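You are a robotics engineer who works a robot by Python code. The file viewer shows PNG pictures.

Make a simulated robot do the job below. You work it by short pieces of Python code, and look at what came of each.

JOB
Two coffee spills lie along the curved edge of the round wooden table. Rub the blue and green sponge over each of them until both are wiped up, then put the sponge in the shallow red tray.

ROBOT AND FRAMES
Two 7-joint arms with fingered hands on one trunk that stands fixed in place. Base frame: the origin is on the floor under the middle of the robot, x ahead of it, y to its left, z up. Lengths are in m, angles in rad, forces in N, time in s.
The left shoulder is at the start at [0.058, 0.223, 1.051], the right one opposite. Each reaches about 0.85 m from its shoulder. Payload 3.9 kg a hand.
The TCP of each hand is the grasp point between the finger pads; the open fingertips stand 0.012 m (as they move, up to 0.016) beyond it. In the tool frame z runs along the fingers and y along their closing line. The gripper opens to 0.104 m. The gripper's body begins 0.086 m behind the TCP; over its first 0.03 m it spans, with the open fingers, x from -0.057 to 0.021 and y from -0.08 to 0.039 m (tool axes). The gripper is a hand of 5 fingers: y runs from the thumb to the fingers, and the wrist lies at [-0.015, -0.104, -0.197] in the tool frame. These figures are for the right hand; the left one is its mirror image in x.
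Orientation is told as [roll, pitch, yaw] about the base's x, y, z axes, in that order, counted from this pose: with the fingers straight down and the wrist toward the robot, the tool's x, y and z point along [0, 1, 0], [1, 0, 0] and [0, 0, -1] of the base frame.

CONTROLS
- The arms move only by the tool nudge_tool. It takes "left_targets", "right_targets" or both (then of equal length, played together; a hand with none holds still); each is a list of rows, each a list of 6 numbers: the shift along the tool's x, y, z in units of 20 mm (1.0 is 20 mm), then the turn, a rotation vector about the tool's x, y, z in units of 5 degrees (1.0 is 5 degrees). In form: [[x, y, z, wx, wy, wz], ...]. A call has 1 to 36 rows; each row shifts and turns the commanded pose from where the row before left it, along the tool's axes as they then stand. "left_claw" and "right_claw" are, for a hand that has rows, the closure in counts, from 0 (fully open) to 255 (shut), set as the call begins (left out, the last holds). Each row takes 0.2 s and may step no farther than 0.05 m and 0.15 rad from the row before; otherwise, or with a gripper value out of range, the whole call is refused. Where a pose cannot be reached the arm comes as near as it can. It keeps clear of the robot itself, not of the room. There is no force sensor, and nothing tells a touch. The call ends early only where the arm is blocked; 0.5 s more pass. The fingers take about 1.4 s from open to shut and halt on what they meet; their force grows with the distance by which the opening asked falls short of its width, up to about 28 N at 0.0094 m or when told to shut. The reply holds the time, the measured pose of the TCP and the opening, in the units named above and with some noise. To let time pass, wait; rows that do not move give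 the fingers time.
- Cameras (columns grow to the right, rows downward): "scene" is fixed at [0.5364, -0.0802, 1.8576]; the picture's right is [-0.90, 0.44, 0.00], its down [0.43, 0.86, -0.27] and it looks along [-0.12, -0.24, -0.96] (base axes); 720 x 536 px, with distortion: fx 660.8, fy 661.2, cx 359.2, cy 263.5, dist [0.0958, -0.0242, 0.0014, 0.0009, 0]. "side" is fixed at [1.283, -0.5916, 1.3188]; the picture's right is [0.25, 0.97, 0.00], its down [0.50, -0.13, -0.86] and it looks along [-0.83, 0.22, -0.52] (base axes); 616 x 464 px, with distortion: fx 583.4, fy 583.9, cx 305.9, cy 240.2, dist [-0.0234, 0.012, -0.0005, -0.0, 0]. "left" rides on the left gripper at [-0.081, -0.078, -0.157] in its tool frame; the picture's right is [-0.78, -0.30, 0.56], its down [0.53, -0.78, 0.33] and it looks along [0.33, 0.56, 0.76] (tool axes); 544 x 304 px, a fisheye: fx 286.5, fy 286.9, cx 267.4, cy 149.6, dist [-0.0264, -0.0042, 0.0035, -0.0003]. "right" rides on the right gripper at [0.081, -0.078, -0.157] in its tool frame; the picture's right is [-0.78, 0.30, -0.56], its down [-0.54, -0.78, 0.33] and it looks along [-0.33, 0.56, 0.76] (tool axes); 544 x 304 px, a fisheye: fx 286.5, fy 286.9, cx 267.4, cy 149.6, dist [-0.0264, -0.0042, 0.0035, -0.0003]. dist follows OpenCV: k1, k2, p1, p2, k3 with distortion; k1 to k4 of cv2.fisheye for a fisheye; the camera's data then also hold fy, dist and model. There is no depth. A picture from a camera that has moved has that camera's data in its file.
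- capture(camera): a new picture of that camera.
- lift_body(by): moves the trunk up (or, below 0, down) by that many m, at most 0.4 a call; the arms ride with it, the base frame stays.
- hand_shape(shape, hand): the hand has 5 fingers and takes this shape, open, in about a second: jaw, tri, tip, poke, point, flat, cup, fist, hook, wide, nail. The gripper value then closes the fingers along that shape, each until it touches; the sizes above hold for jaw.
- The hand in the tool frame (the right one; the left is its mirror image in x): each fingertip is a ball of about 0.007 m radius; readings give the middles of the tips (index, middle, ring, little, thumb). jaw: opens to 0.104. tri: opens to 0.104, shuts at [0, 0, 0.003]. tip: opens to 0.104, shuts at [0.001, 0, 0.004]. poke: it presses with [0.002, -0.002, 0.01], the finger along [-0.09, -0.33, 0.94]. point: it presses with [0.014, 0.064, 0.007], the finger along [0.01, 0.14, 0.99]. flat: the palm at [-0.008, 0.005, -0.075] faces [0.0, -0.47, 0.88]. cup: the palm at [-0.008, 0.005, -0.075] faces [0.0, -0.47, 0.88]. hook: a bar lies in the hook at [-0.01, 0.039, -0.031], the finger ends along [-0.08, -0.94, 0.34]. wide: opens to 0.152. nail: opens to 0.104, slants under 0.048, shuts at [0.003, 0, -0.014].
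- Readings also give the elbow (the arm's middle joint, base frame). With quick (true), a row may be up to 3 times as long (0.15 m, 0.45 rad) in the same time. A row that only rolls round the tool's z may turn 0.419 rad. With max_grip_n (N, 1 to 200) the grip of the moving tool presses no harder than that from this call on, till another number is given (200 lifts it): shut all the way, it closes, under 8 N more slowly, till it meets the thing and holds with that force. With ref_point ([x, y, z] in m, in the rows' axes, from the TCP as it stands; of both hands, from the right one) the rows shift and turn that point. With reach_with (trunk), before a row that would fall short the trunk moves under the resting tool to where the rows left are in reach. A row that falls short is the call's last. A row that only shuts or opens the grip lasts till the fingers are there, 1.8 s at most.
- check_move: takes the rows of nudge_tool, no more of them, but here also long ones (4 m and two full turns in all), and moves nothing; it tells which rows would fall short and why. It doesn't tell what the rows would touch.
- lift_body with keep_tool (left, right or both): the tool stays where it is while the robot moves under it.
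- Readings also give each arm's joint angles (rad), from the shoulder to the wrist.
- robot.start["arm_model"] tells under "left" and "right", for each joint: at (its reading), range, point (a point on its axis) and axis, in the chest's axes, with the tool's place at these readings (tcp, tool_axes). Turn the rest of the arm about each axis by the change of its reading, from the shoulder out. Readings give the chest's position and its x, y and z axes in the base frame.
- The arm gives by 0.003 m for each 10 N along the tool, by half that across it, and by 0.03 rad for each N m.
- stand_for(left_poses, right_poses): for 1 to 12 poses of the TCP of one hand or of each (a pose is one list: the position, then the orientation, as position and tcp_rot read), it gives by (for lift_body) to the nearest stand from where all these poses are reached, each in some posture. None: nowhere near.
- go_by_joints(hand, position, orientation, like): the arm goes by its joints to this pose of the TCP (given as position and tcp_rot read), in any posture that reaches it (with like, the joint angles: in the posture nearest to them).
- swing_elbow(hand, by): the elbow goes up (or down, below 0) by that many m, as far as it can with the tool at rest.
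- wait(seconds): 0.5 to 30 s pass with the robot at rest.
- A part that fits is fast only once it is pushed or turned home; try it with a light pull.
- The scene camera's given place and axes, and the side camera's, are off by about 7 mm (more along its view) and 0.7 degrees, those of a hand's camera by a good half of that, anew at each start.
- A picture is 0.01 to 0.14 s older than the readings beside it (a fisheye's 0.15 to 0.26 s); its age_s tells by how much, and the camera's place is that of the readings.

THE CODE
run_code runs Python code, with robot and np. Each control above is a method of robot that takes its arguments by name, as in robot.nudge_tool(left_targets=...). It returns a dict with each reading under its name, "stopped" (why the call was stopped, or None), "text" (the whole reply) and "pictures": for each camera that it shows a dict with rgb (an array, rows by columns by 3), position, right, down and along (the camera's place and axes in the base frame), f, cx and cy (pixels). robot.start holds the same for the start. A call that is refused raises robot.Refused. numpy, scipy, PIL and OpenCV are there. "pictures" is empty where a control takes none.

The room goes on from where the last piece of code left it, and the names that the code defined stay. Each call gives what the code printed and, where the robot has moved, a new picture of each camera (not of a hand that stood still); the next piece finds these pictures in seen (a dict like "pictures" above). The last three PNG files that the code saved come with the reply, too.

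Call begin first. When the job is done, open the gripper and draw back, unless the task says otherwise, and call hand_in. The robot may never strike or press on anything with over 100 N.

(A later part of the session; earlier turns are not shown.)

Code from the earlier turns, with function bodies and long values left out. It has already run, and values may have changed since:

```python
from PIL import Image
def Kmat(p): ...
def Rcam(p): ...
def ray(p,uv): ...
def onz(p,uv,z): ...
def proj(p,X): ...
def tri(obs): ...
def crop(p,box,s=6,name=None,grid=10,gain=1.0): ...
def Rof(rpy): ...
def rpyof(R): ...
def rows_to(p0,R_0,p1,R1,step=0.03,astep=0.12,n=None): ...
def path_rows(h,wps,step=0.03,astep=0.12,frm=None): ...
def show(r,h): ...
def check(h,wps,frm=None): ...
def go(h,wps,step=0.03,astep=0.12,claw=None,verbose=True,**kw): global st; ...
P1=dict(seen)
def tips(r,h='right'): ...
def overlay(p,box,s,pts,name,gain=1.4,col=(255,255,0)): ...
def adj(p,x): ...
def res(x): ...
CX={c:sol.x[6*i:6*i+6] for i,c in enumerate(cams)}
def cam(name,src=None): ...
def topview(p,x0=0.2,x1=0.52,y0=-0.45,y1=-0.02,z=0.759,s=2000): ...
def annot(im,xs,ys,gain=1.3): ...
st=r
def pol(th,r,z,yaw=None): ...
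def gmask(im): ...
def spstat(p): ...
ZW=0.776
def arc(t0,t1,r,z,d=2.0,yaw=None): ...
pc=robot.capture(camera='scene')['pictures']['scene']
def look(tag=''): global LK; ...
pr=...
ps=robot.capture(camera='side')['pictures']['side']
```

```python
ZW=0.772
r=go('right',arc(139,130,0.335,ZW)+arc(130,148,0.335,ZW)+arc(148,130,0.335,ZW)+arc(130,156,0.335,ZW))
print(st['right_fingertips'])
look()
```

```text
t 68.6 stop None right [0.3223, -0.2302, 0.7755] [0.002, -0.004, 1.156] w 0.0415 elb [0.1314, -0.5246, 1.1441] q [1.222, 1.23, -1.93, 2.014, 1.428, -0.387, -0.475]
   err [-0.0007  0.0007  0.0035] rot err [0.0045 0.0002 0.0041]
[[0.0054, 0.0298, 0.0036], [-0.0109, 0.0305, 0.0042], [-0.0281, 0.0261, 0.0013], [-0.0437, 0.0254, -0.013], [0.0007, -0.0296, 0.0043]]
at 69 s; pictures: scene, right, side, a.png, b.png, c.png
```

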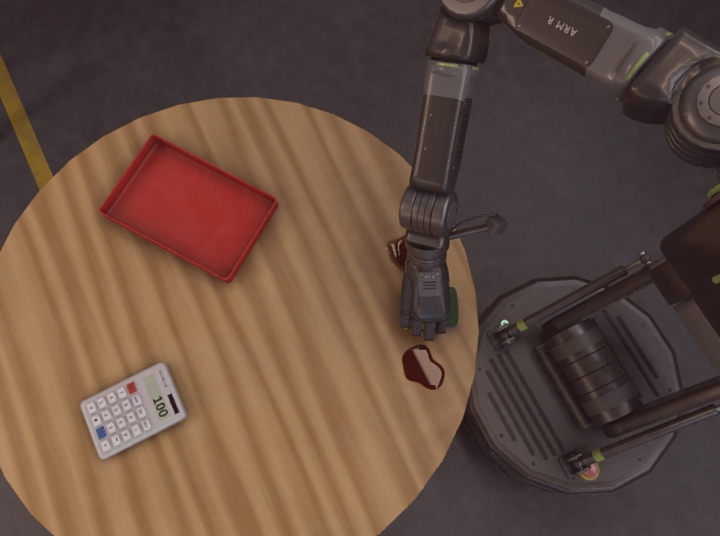

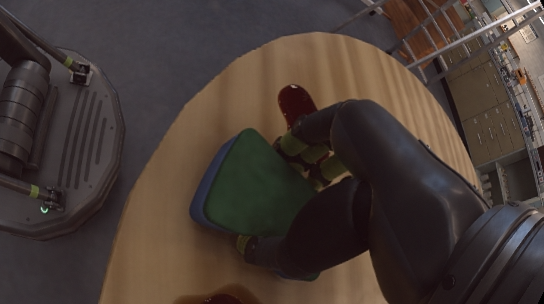

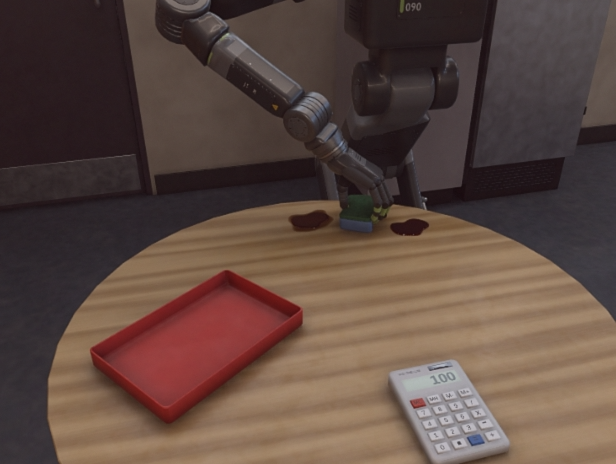

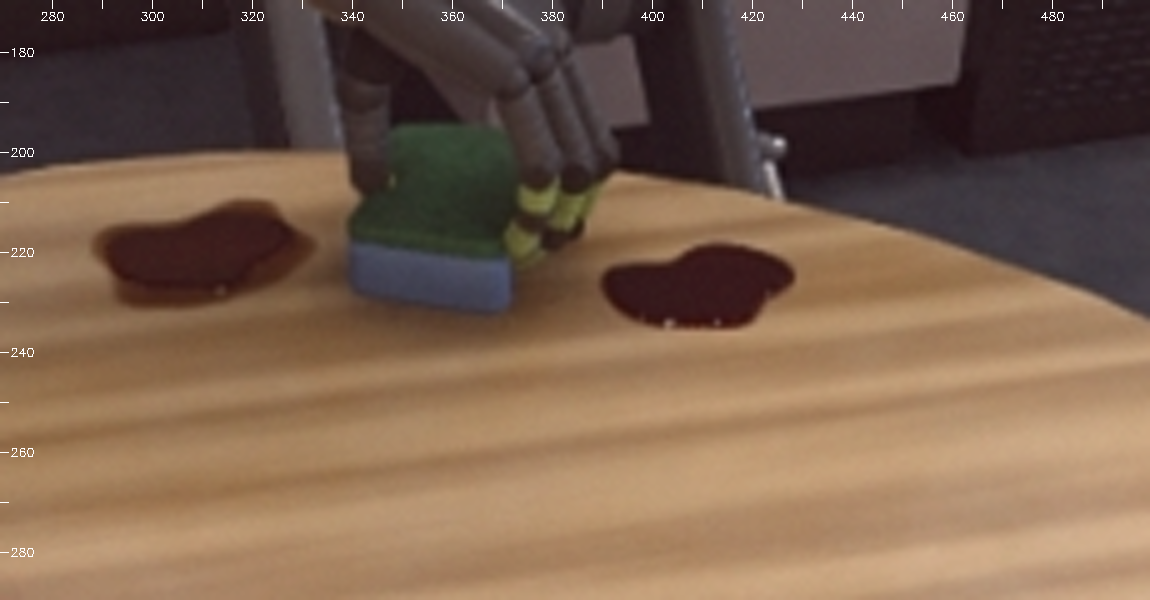

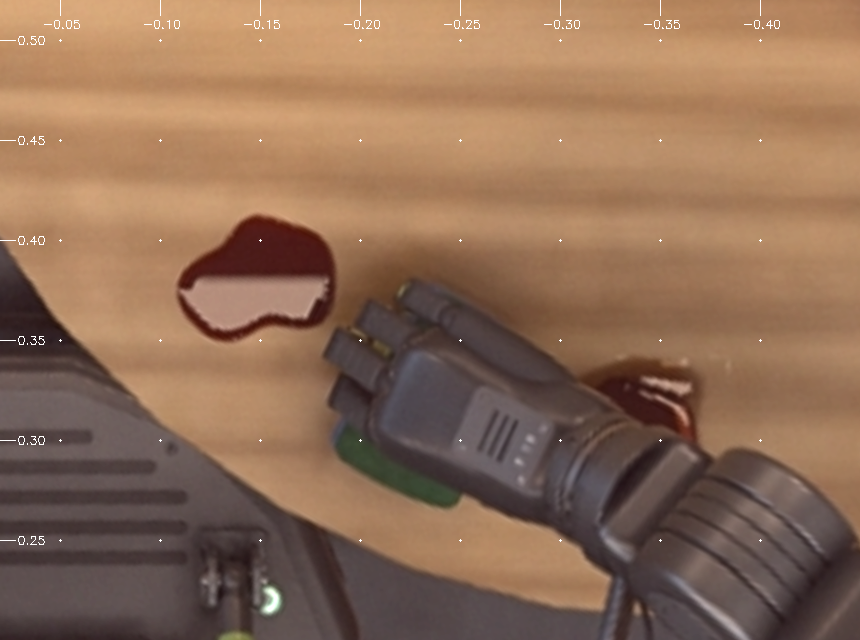

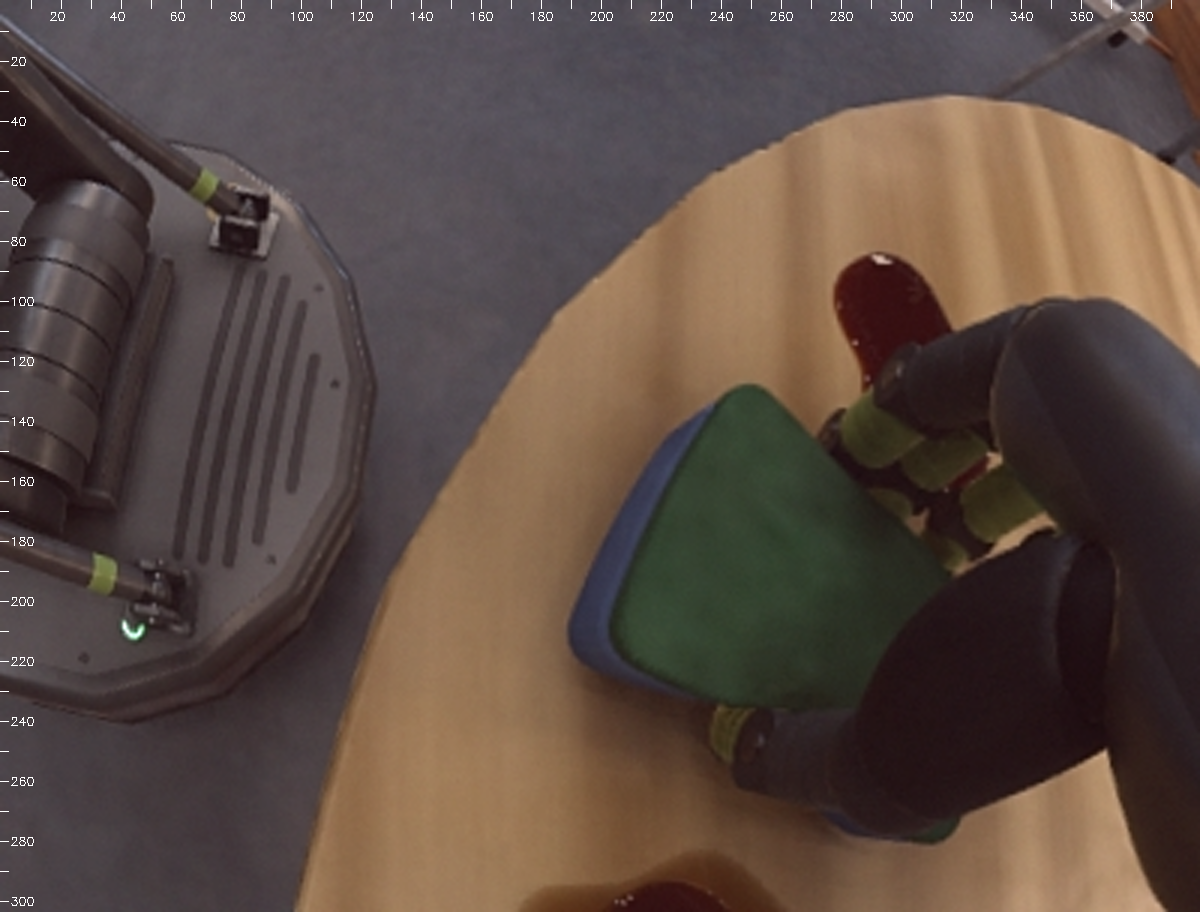

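```python
def corestat(P):
    im=P['side']['rgb'].astype(float);ref=im[240:246,370:400].reshape(-1,3).mean(0)
    a=im[212:242,384:440];m=(a[...,1]<55)&(a[...,0]>a[...,1]*1.3)
    c=im[224:231,398:418].reshape(-1,3).mean(0)
    im2=P['scene']['rgb'].astype(float);c2=im2[360:374,406:413].reshape(-1,3).mean(0)
    return int(m.sum()),c.round(1),ref.round(1),c2.round(1)
print(corestat(P1));print(corestat(LK))
for k in range(3):
    w=arc(156,130,0.335,ZW,d=3)
    for i in range(3): w+=arc(130,148,0.335,ZW,d=3)+arc(148,130,0.335,ZW,d=3)
    w+=arc(130,156,0.335,ZW,d=3)
    r=go('right',w)
    look();print(corestat(LK),st['right_fingertips'][4])
    if r['stopped']: break
```

```text
(641, array([49.3, 21.9, 21.3]), array([135.4, 108.7,  83.8]), array([59.3, 22.8, 18.6]))
(490, array([42.2, 19.3, 21.1]), array([121.2,  94.2,  68.4]), array([60.1, 20.4, 18.5]))
t 80.4 stop None right [0.3238, -0.23, 0.7762] [-0.002, -0.004, 1.154] w 0.0415 elb [0.136, -0.524, 1.1441] q [1.248, 1.229, -1.957, 2.016, 1.428, -0.379, -0.471]
   err [0.0008 0.0009 0.0042] rot err [ 0.0028 -0.0035  0.0021]
(482, array([42.8, 19.4, 21.1]), array([122.4,  96.3,  71.6]), array([60.3, 20.5, 18.3])) [0.0007, -0.0296, 0.0043]
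t 92.0 stop None right [0.3237, -0.2303, 0.7756] [-0.005, -0.002, 1.151] w 0.0415 elb [0.1384, -0.5248, 1.1525] q [1.326, 1.222, -2.047, 2.025, 1.408, -0.353, -0.436]
   err [0.0007 0.0006 0.0036] rot err [-0.0002 -0.0054 -0.0009]
(484, array([42.4, 19.4, 21.1]), array([121.5,  94.4,  68.5]), array([61. , 21. , 18.2])) [0.0007, -0.0296, 0.0043]
t 103.6 stop None right [0.3246, -0.2317, 0.7755] [-0.001, -0.005, 1.151] w 0.0415 elb [0.1391, -0.5236, 1.1546] q [1.342, 1.215, -2.072, 2.014, 1.438, -0.339, -0.457]
   err [ 0.0016 -0.0008  0.0035] rot err [ 0.0042 -0.0029 -0.0009]
(486, array([42.3, 19.1, 21. ]), array([120.9,  94.1,  68.3]), array([59.8, 20.2, 18. ])) [0.0007, -0.0296, 0.0043]
at 104 s; pictures: scene, side, a.png, b.png, c.png
```

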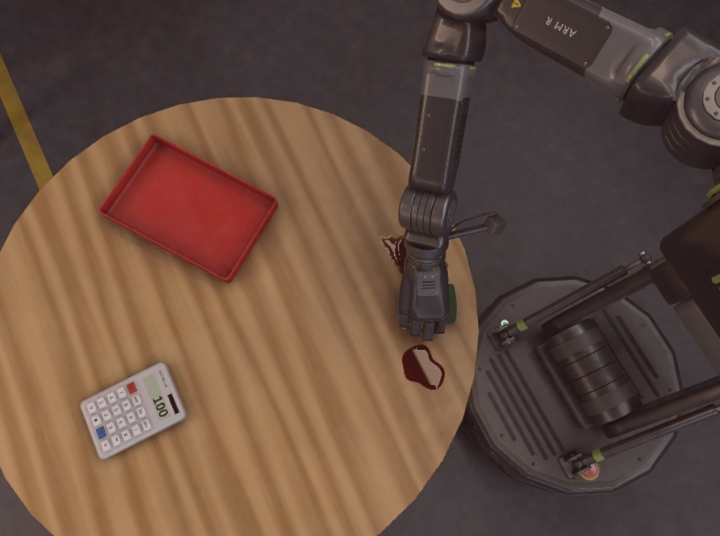

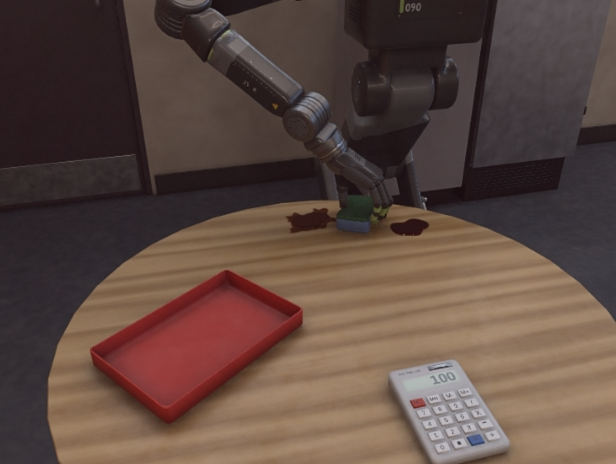

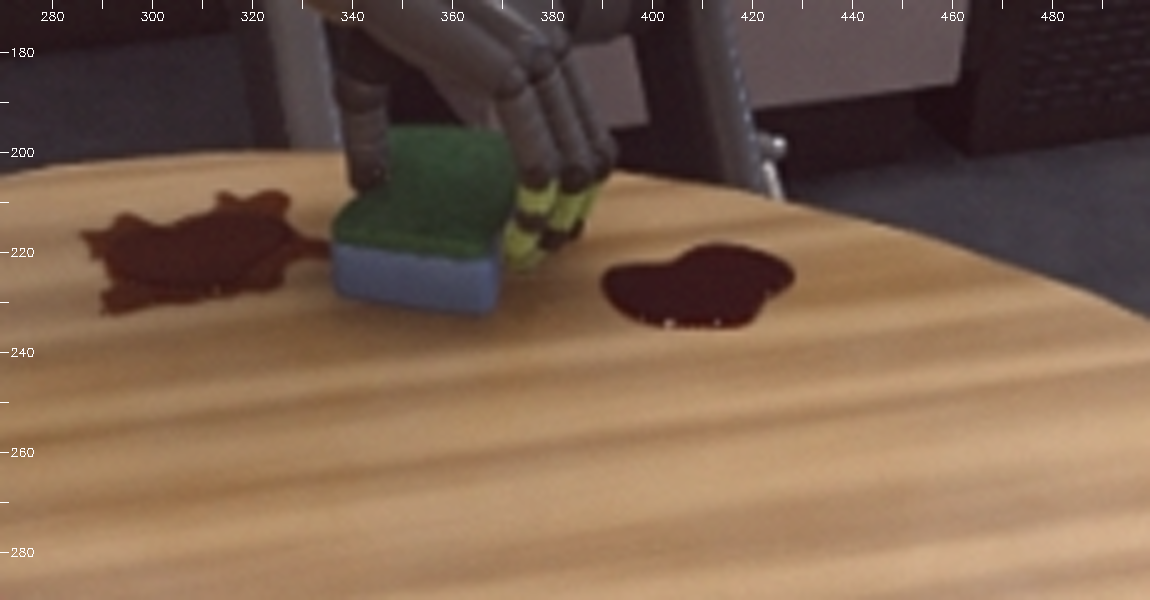

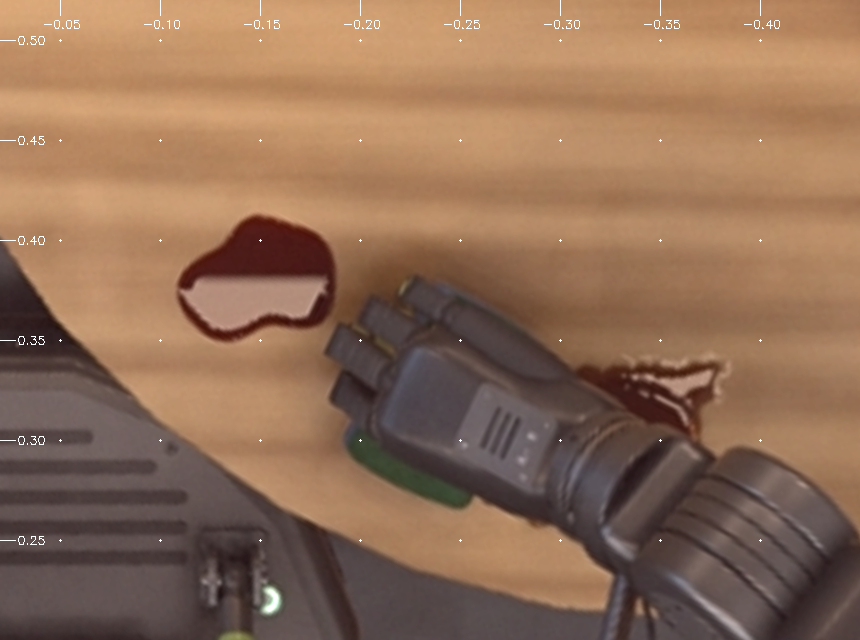

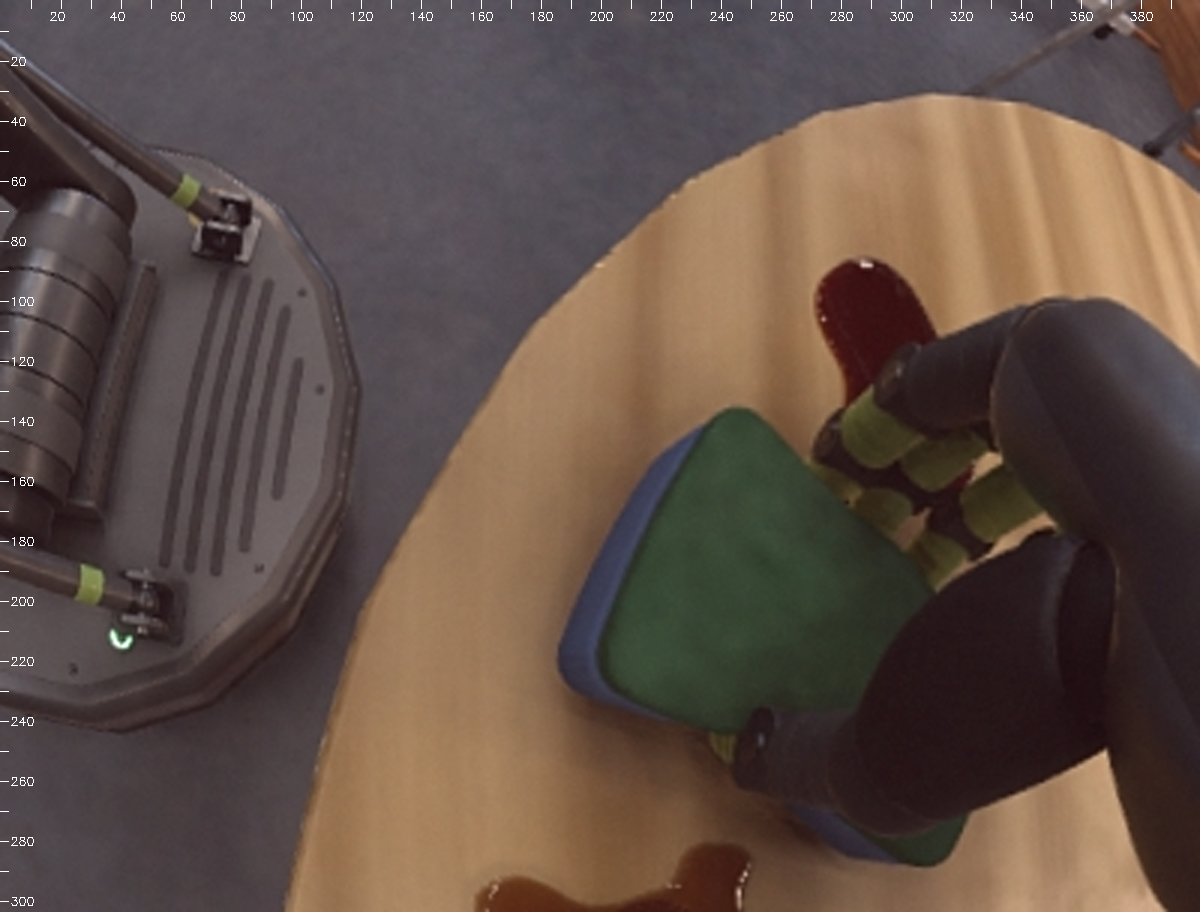

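```python
ZW=0.775
w=[pol(156,0.31,ZW,None)+(0.012,)]+arc(156,122,0.31,ZW,d=3)+[pol(122,0.29,ZW)+(0.012,)]+arc(122,156,0.29,ZW,d=3)
r=go('right',w);look();print(corestat(LK),st['right_fingertips'][4])
w=[pol(156,0.355,ZW,None)+(0.012,)]+arc(156,122,0.355,ZW,d=2.5)+[pol(122,0.368,ZW)+(0.012,)]+arc(122,156,0.368,ZW,d=2.5)
r=go('right',w);look();print(corestat(LK),st['right_fingertips'][4])
```

```text
t 109.9 stop None right [0.3659, -0.2495, 0.7771] [0.004, -0.006, 1.152] w 0.0417 elb [0.1544, -0.5179, 1.1527] q [1.374, 1.173, -2.04, 1.866, 1.799, -0.393, -0.789]
   err [ 0.0018 -0.0003  0.0021] rot err [0.0071 0.0012 0.0001]
(500, array([42.6, 19.4, 21. ]), array([93.6, 70.5, 51.5]), array([60.4, 20.5, 18.4])) [0.0007, -0.0296, 0.0043]
t 117.4 stop None right [0.2947, -0.2173, 0.7766] [-0.002, -0.008, 1.151] w 0.0419 elb [0.134, -0.5257, 1.1561] q [1.353, 1.232, -2.136, 2.112, 1.14, -0.316, -0.176]
   err [0.0018 0.0001 0.0016] rot err [ 0.0065 -0.0051 -0.0009]
(478, array([42.7, 19.4, 20.9]), array([124.5,  97.4,  71.6]), array([60.3, 20.3, 18.2])) [0.0007, -0.0296, 0.0043]
at 117 s; pictures: scene, right, side, a.png, b.png, c.png
```

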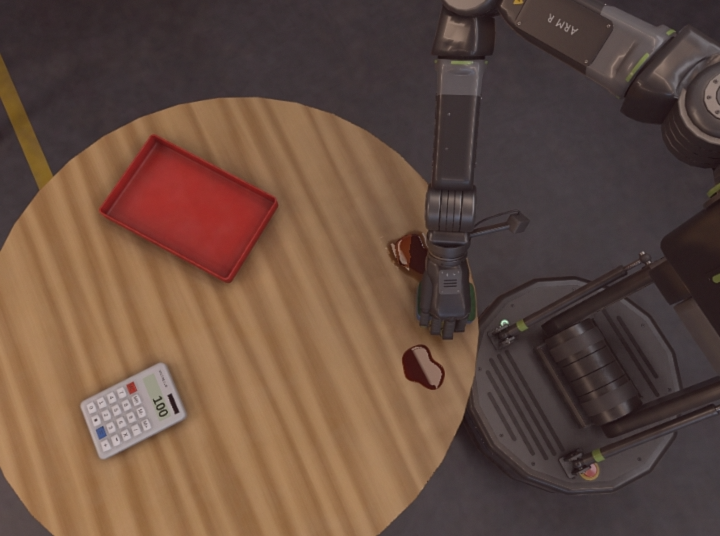

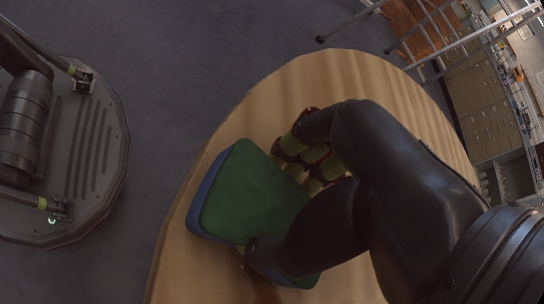

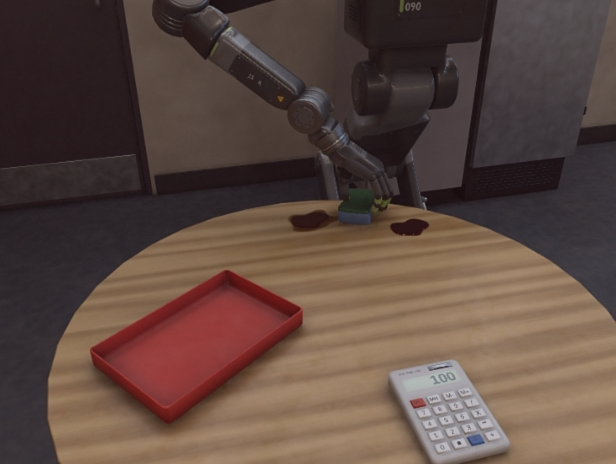

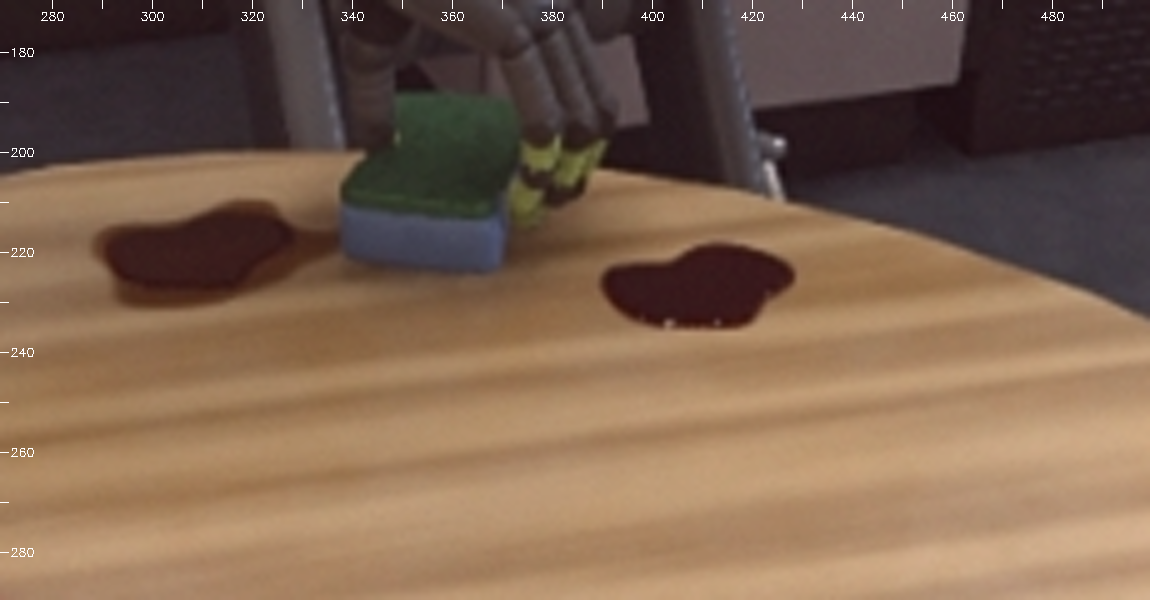

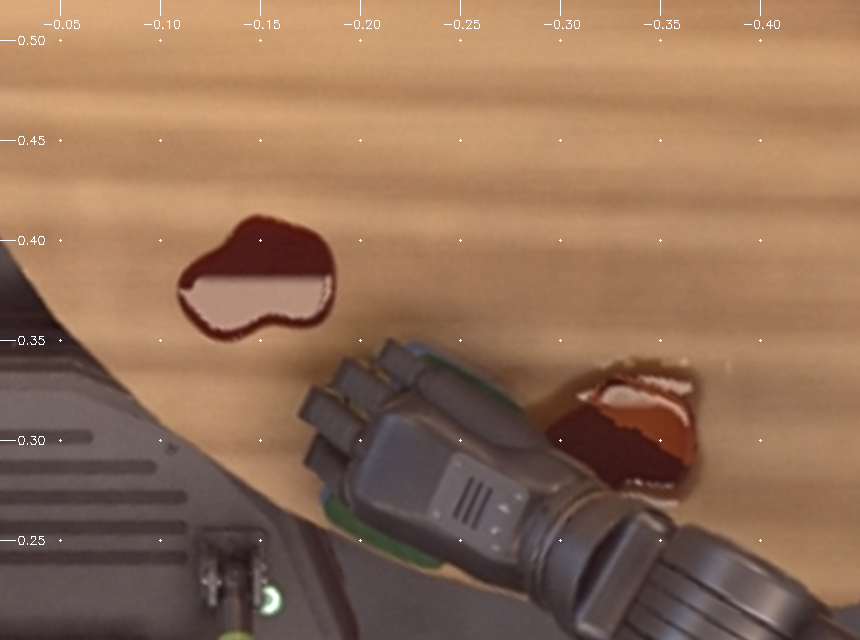

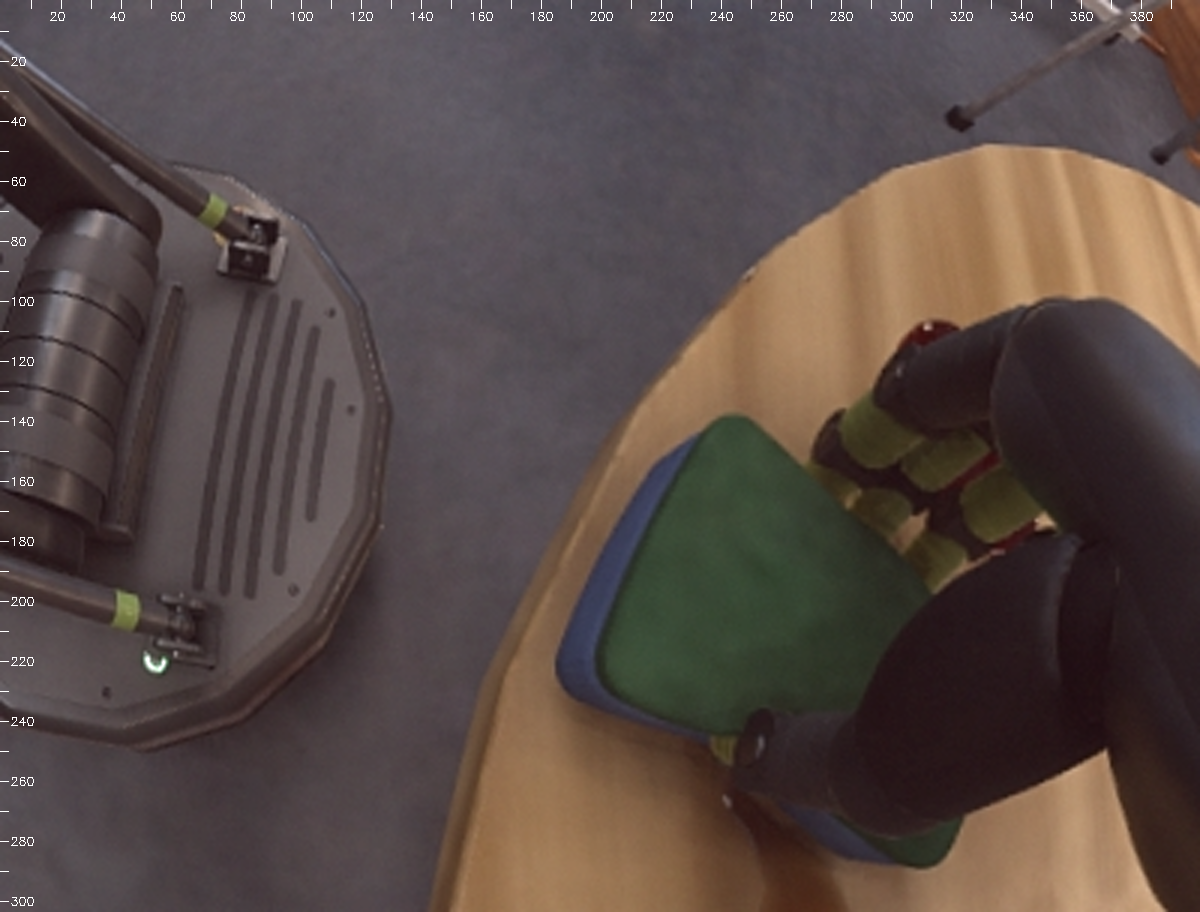

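```python
r=go('right',[pol(156,0.345,ZW)+(0.012,),pol(156,0.345,0.81)+(0.012,),([0.47,-0.25,0.81],[0,0,np.radians(35)]),([0.47,-0.25,0.778],None,0.008)])
r=robot.nudge_tool(right_targets=[[0]*6]*2,right_claw=40);st=r
r=robot.wait(seconds=1.0);st=r
r=go('right',[([0.47,-0.25,0.87],None)],step=0.015)
look()
```

```text
t 120.9 stop None right [0.4732, -0.2497, 0.78] [-0.003, 0.006, 0.617] w 0.0418 elb [0.2006, -0.4905, 1.1342] q [1.319, 1.009, -1.902, 1.698, 1.068, -0.414, 0.367]
   err [0.0032 0.0003 0.002 ] rot err [-0.0059  0.0032  0.0061]
t 125.2 stop None right [0.4705, -0.2505, 0.8699] [-0.001, 0.006, 0.617] w 0.0873 elb [0.1799, -0.5071, 1.1744] q [1.504, 1.107, -1.868, 1.857, 1.237, -0.593, 0.284]
   err [ 0.0005 -0.0005 -0.0001] rot err [-0.0043  0.0043  0.0061]
at 125 s; pictures: scene, right, side, a.png, b.png, c.png
```

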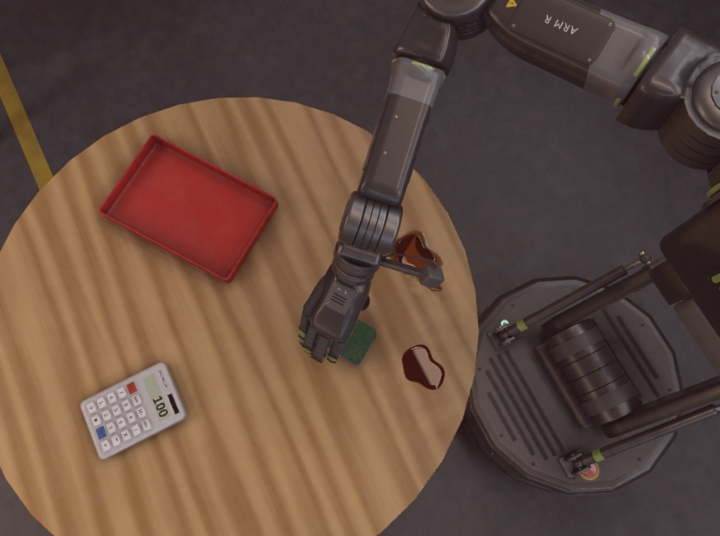

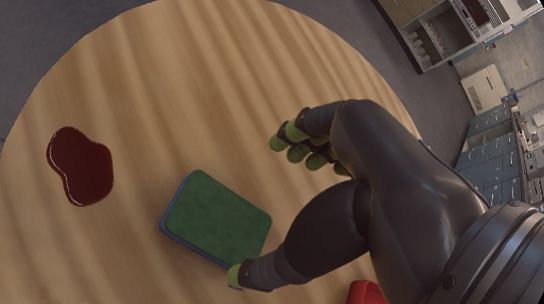

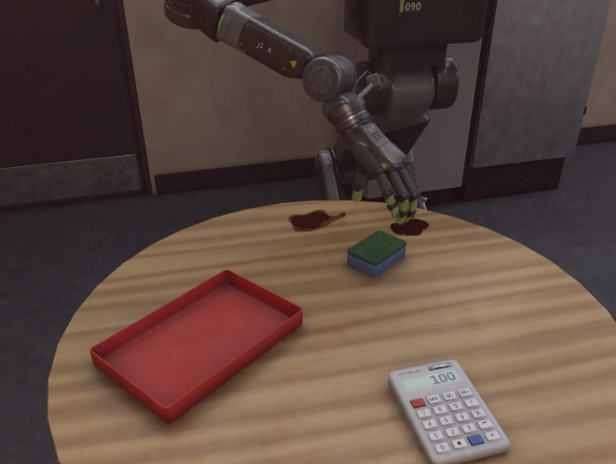

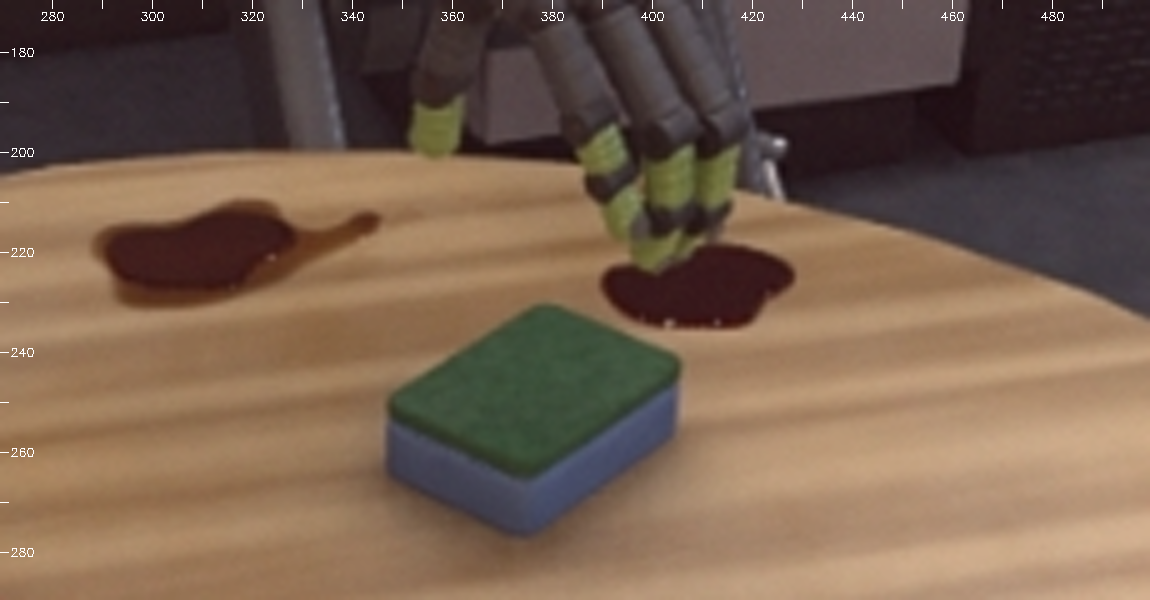

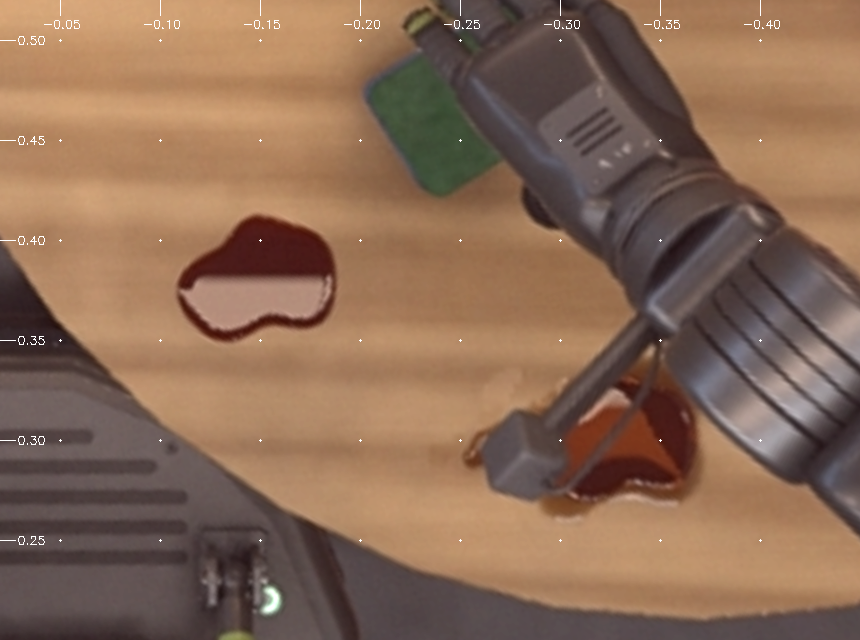

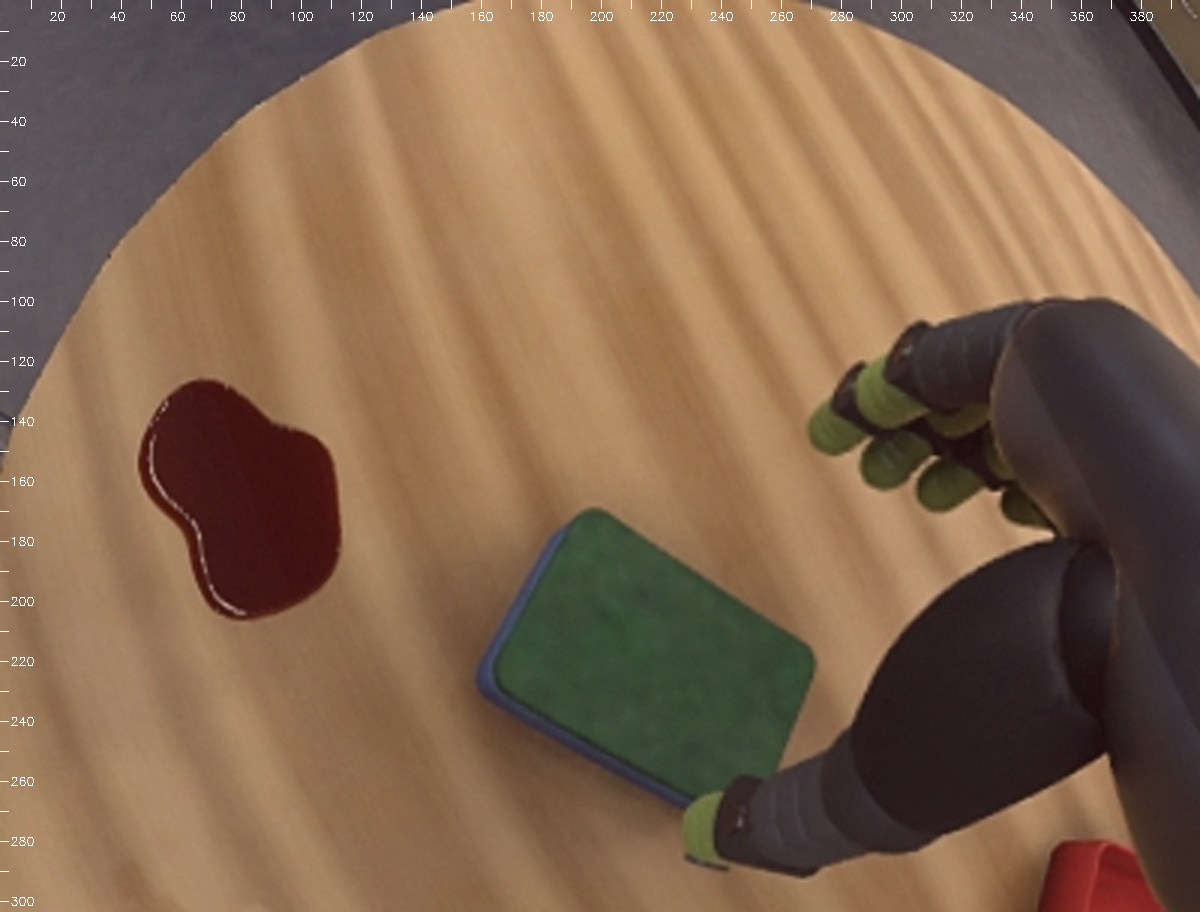

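```python
cs=adj(LK['side'],CX['side']);cr=adj(LK['right'],CX['right'])
q=onz(cs,[(346,250.5),(379,229),(407.5,242),(375.5,265.5)],0.790);print(q,q.mean(0))
q2=onz(cr,[(196,166.5),(273.5,217.5),(162,225.5)],0.790);print(q2,(q2[1]+q2[2])/2)
print(tri([(cs,(407.5,242)),(cr,(196,166.5))]),tri([(cs,(379,229)),(cr,(162,225.5))]),tri([(cs,(375.5,265.5)),(cr,(273.5,217.5))]))
lg=q2[0]-q2[1];print(np.degrees(np.arctan2(lg[1],lg[0]))-90)
```

```text
[[ 0.4736 -0.3118  0.79  ]
 [ 0.4187 -0.23    0.79  ]
 [ 0.4754 -0.198   0.79  ]
 [ 0.5313 -0.2793  0.79  ]] [ 0.4748 -0.2548  0.79  ]
[[ 0.4749 -0.197   0.79  ]
 [ 0.5255 -0.2755  0.79  ]
 [ 0.4212 -0.2305  0.79  ]] [ 0.4733 -0.253   0.79  ]
(array([ 0.4749, -0.1973,  0.7897]), [array([ 0.2, -0. ]), array([0. , 0.5])]) (array([ 0.4208, -0.2307,  0.7913]), [array([0.1, 0. ]), array([0. , 0.3])]) (array([ 0.5273, -0.2768,  0.787 ]), [array([0.4, 0. ]), array([0.1, 0.7])])
32.79566836723586
at 125 s; pictures: none, as the robot has not moved
```

```python
YG=np.radians(33)
r=go('right',[([0.4713,-0.250,0.82],[0,0,YG]),([0.4713,-0.250,0.782],None,0.008)])
r=robot.nudge_tool(right_targets=[[0]*6]*2,right_claw=195,max_grip_n=200);st=r
r=robot.wait(seconds=2.0);st=r
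print(r['right_position'],r['right_width'],r['right_fingertips'])
for z in(0.786,0.782,0.778,0.775,0.772,0.769):
    r=go('right',[([0.4713,-0.250,z],None)],verbose=False);r=robot.wait(seconds=0.5);st=r
    print(z,r['right_position'],round(r['right_position'][2]-z,4),r['right_tcp_rot'],r['right_width'],r['right_fingertips'][0],r['right_fingertips'][4])
ps=robot.capture(camera='side')['pictures']['side']
crop(ps,(330,210,430,290),10,'a.png',gain=1.4);
```

```text
t 127.0 stop None right [0.4724, -0.2509, 0.7826] [0.0, 0.005, 0.576] w 0.0873 elb [0.1942, -0.4917, 1.1374] q [1.332, 1.016, -1.904, 1.721, 1.007, -0.436, 0.464]
   err [ 0.0011 -0.0009  0.0006] rot err [-0.0027  0.0042  0.    ]
[0.472, -0.2495, 0.7843] 0.0165 [[0.0058, 0.0166, 0.0056], [-0.0106, 0.0138, 0.0047], [-0.0279, 0.011, 0.0013], [-0.0422, 0.01, -0.0121], [0.002, -0.0304, 0.0045]]
0.786 [0.4729, -0.2494, 0.7873] 0.0013 [0.002, 0.007, 0.577] 0.0187 [0.0058, 0.0166, 0.0056] [0.0023, -0.0304, 0.004]
0.782 [0.4715, -0.2499, 0.7834] 0.0014 [0.002, 0.008, 0.575] 0.0188 [0.0058, 0.0166, 0.0056] [0.0023, -0.0304, 0.004]
0.778 [0.4727, -0.25, 0.7803] 0.0023 [-0.001, 0.005, 0.576] 0.0186 [0.0058, 0.0166, 0.0056] [0.0023, -0.0304, 0.004]
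0.775 [0.4729, -0.2498, 0.7791] 0.0041 [-0.001, 0.005, 0.576] 0.0189 [0.0058, 0.0166, 0.0056] [0.0023, -0.0304, 0.004]
0.772 [0.4732, -0.2501, 0.7777] 0.0057 [0.0, 0.003, 0.575] 0.0195 [0.0058, 0.0166, 0.0056] [0.0014, -0.032, 0.0042]
0.769 [0.4731, -0.2497, 0.7754] 0.0064 [0.0, 0.003, 0.575] 0.0201 [0.0058, 0.0166, 0.0056] [0.0014, -0.032, 0.0042]
at 137 s; pictures: scene, right, side, a.png
```

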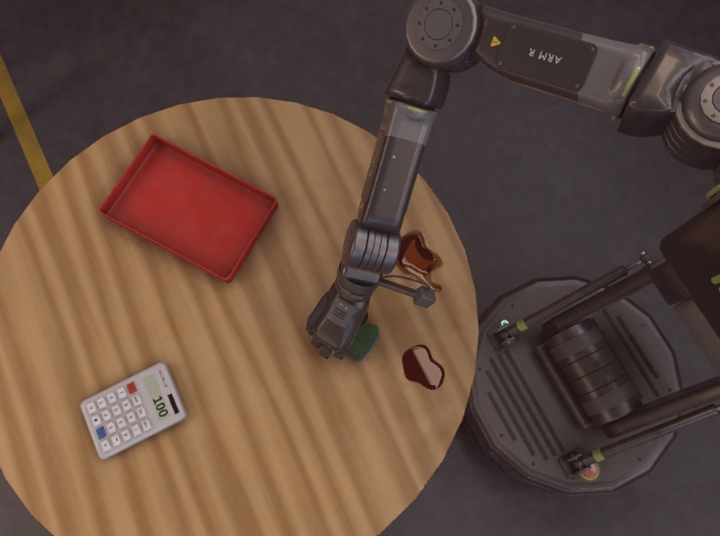

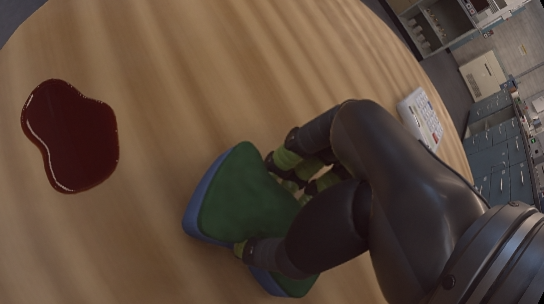

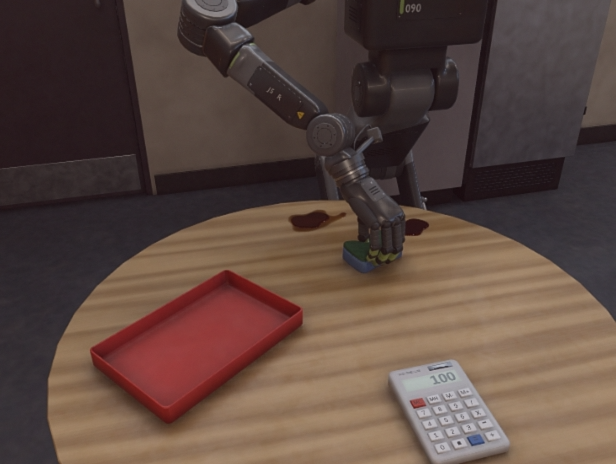

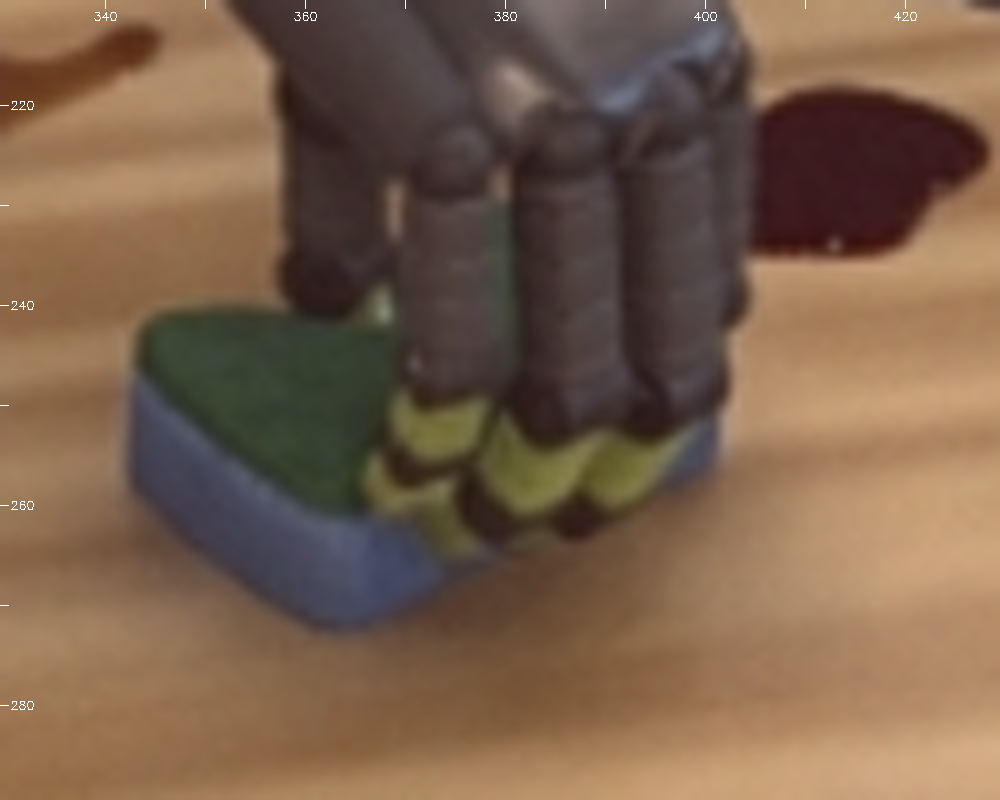

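```python
ZW=0.770
r=go('right',[([0.4713,-0.250,0.80],None,0.01),pol(139,0.335,0.80),pol(139,0.335,0.782)+(0.01,),pol(139,0.335,ZW)+(0.004,)])
r=go('right',arc(139,131,0.335,ZW)+arc(131,147,0.335,ZW)+arc(147,131,0.335,ZW)+arc(131,147,0.335,ZW))
print(st['right_fingertips'])
r=go('right',[pol(147,0.335,0.81)+(0.01,),([0.45,-0.25,0.84],[0,0,YG])])
look();print(corestat(LK))
```

```text
t 140.0 stop None right [0.3785, -0.1446, 0.7761] [-0.003, 0.001, 0.859] w 0.0201 elb [0.2072, -0.477, 1.1111] q [1.199, 0.949, -1.859, 1.995, 0.681, -0.552, 0.604]
   err [0.0018 0.002  0.0061] rot err [-0.0027 -0.0016  0.0038]
t 146.0 stop None right [0.3512, -0.1809, 0.7742] [-0.003, -0.008, 0.993] w 0.0196 elb [0.1806, -0.4996, 1.1363] q [1.307, 1.065, -2.026, 2.026, 0.84, -0.386, 0.33]
   err [0.0029 0.0034 0.0042] rot err [ 0.0051 -0.0069 -0.0018]
[[0.0065, 0.0175, 0.0049], [-0.0125, 0.0148, 0.005], [-0.0279, 0.011, 0.0013], [-0.0414, 0.0096, -0.0126], [0.0023, -0.0297, 0.0042]]
t 148.2 stop None right [0.4503, -0.2514, 0.8404] [0.005, 0.003, 0.581] w 0.0182 elb [0.1733, -0.5112, 1.1713] q [1.47, 1.121, -1.939, 1.899, 1.045, -0.529, 0.473]
   err [ 0.0003 -0.0014  0.0004] rot err [0.0025 0.0052 0.005 ]
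(466, array([41.7, 19.7, 21.6]), array([114.4,  89.3,  66.2]), array([58.1, 19.9, 18.1]))
at 148 s; pictures: scene, right, side, a.png, b.png, c.png
```

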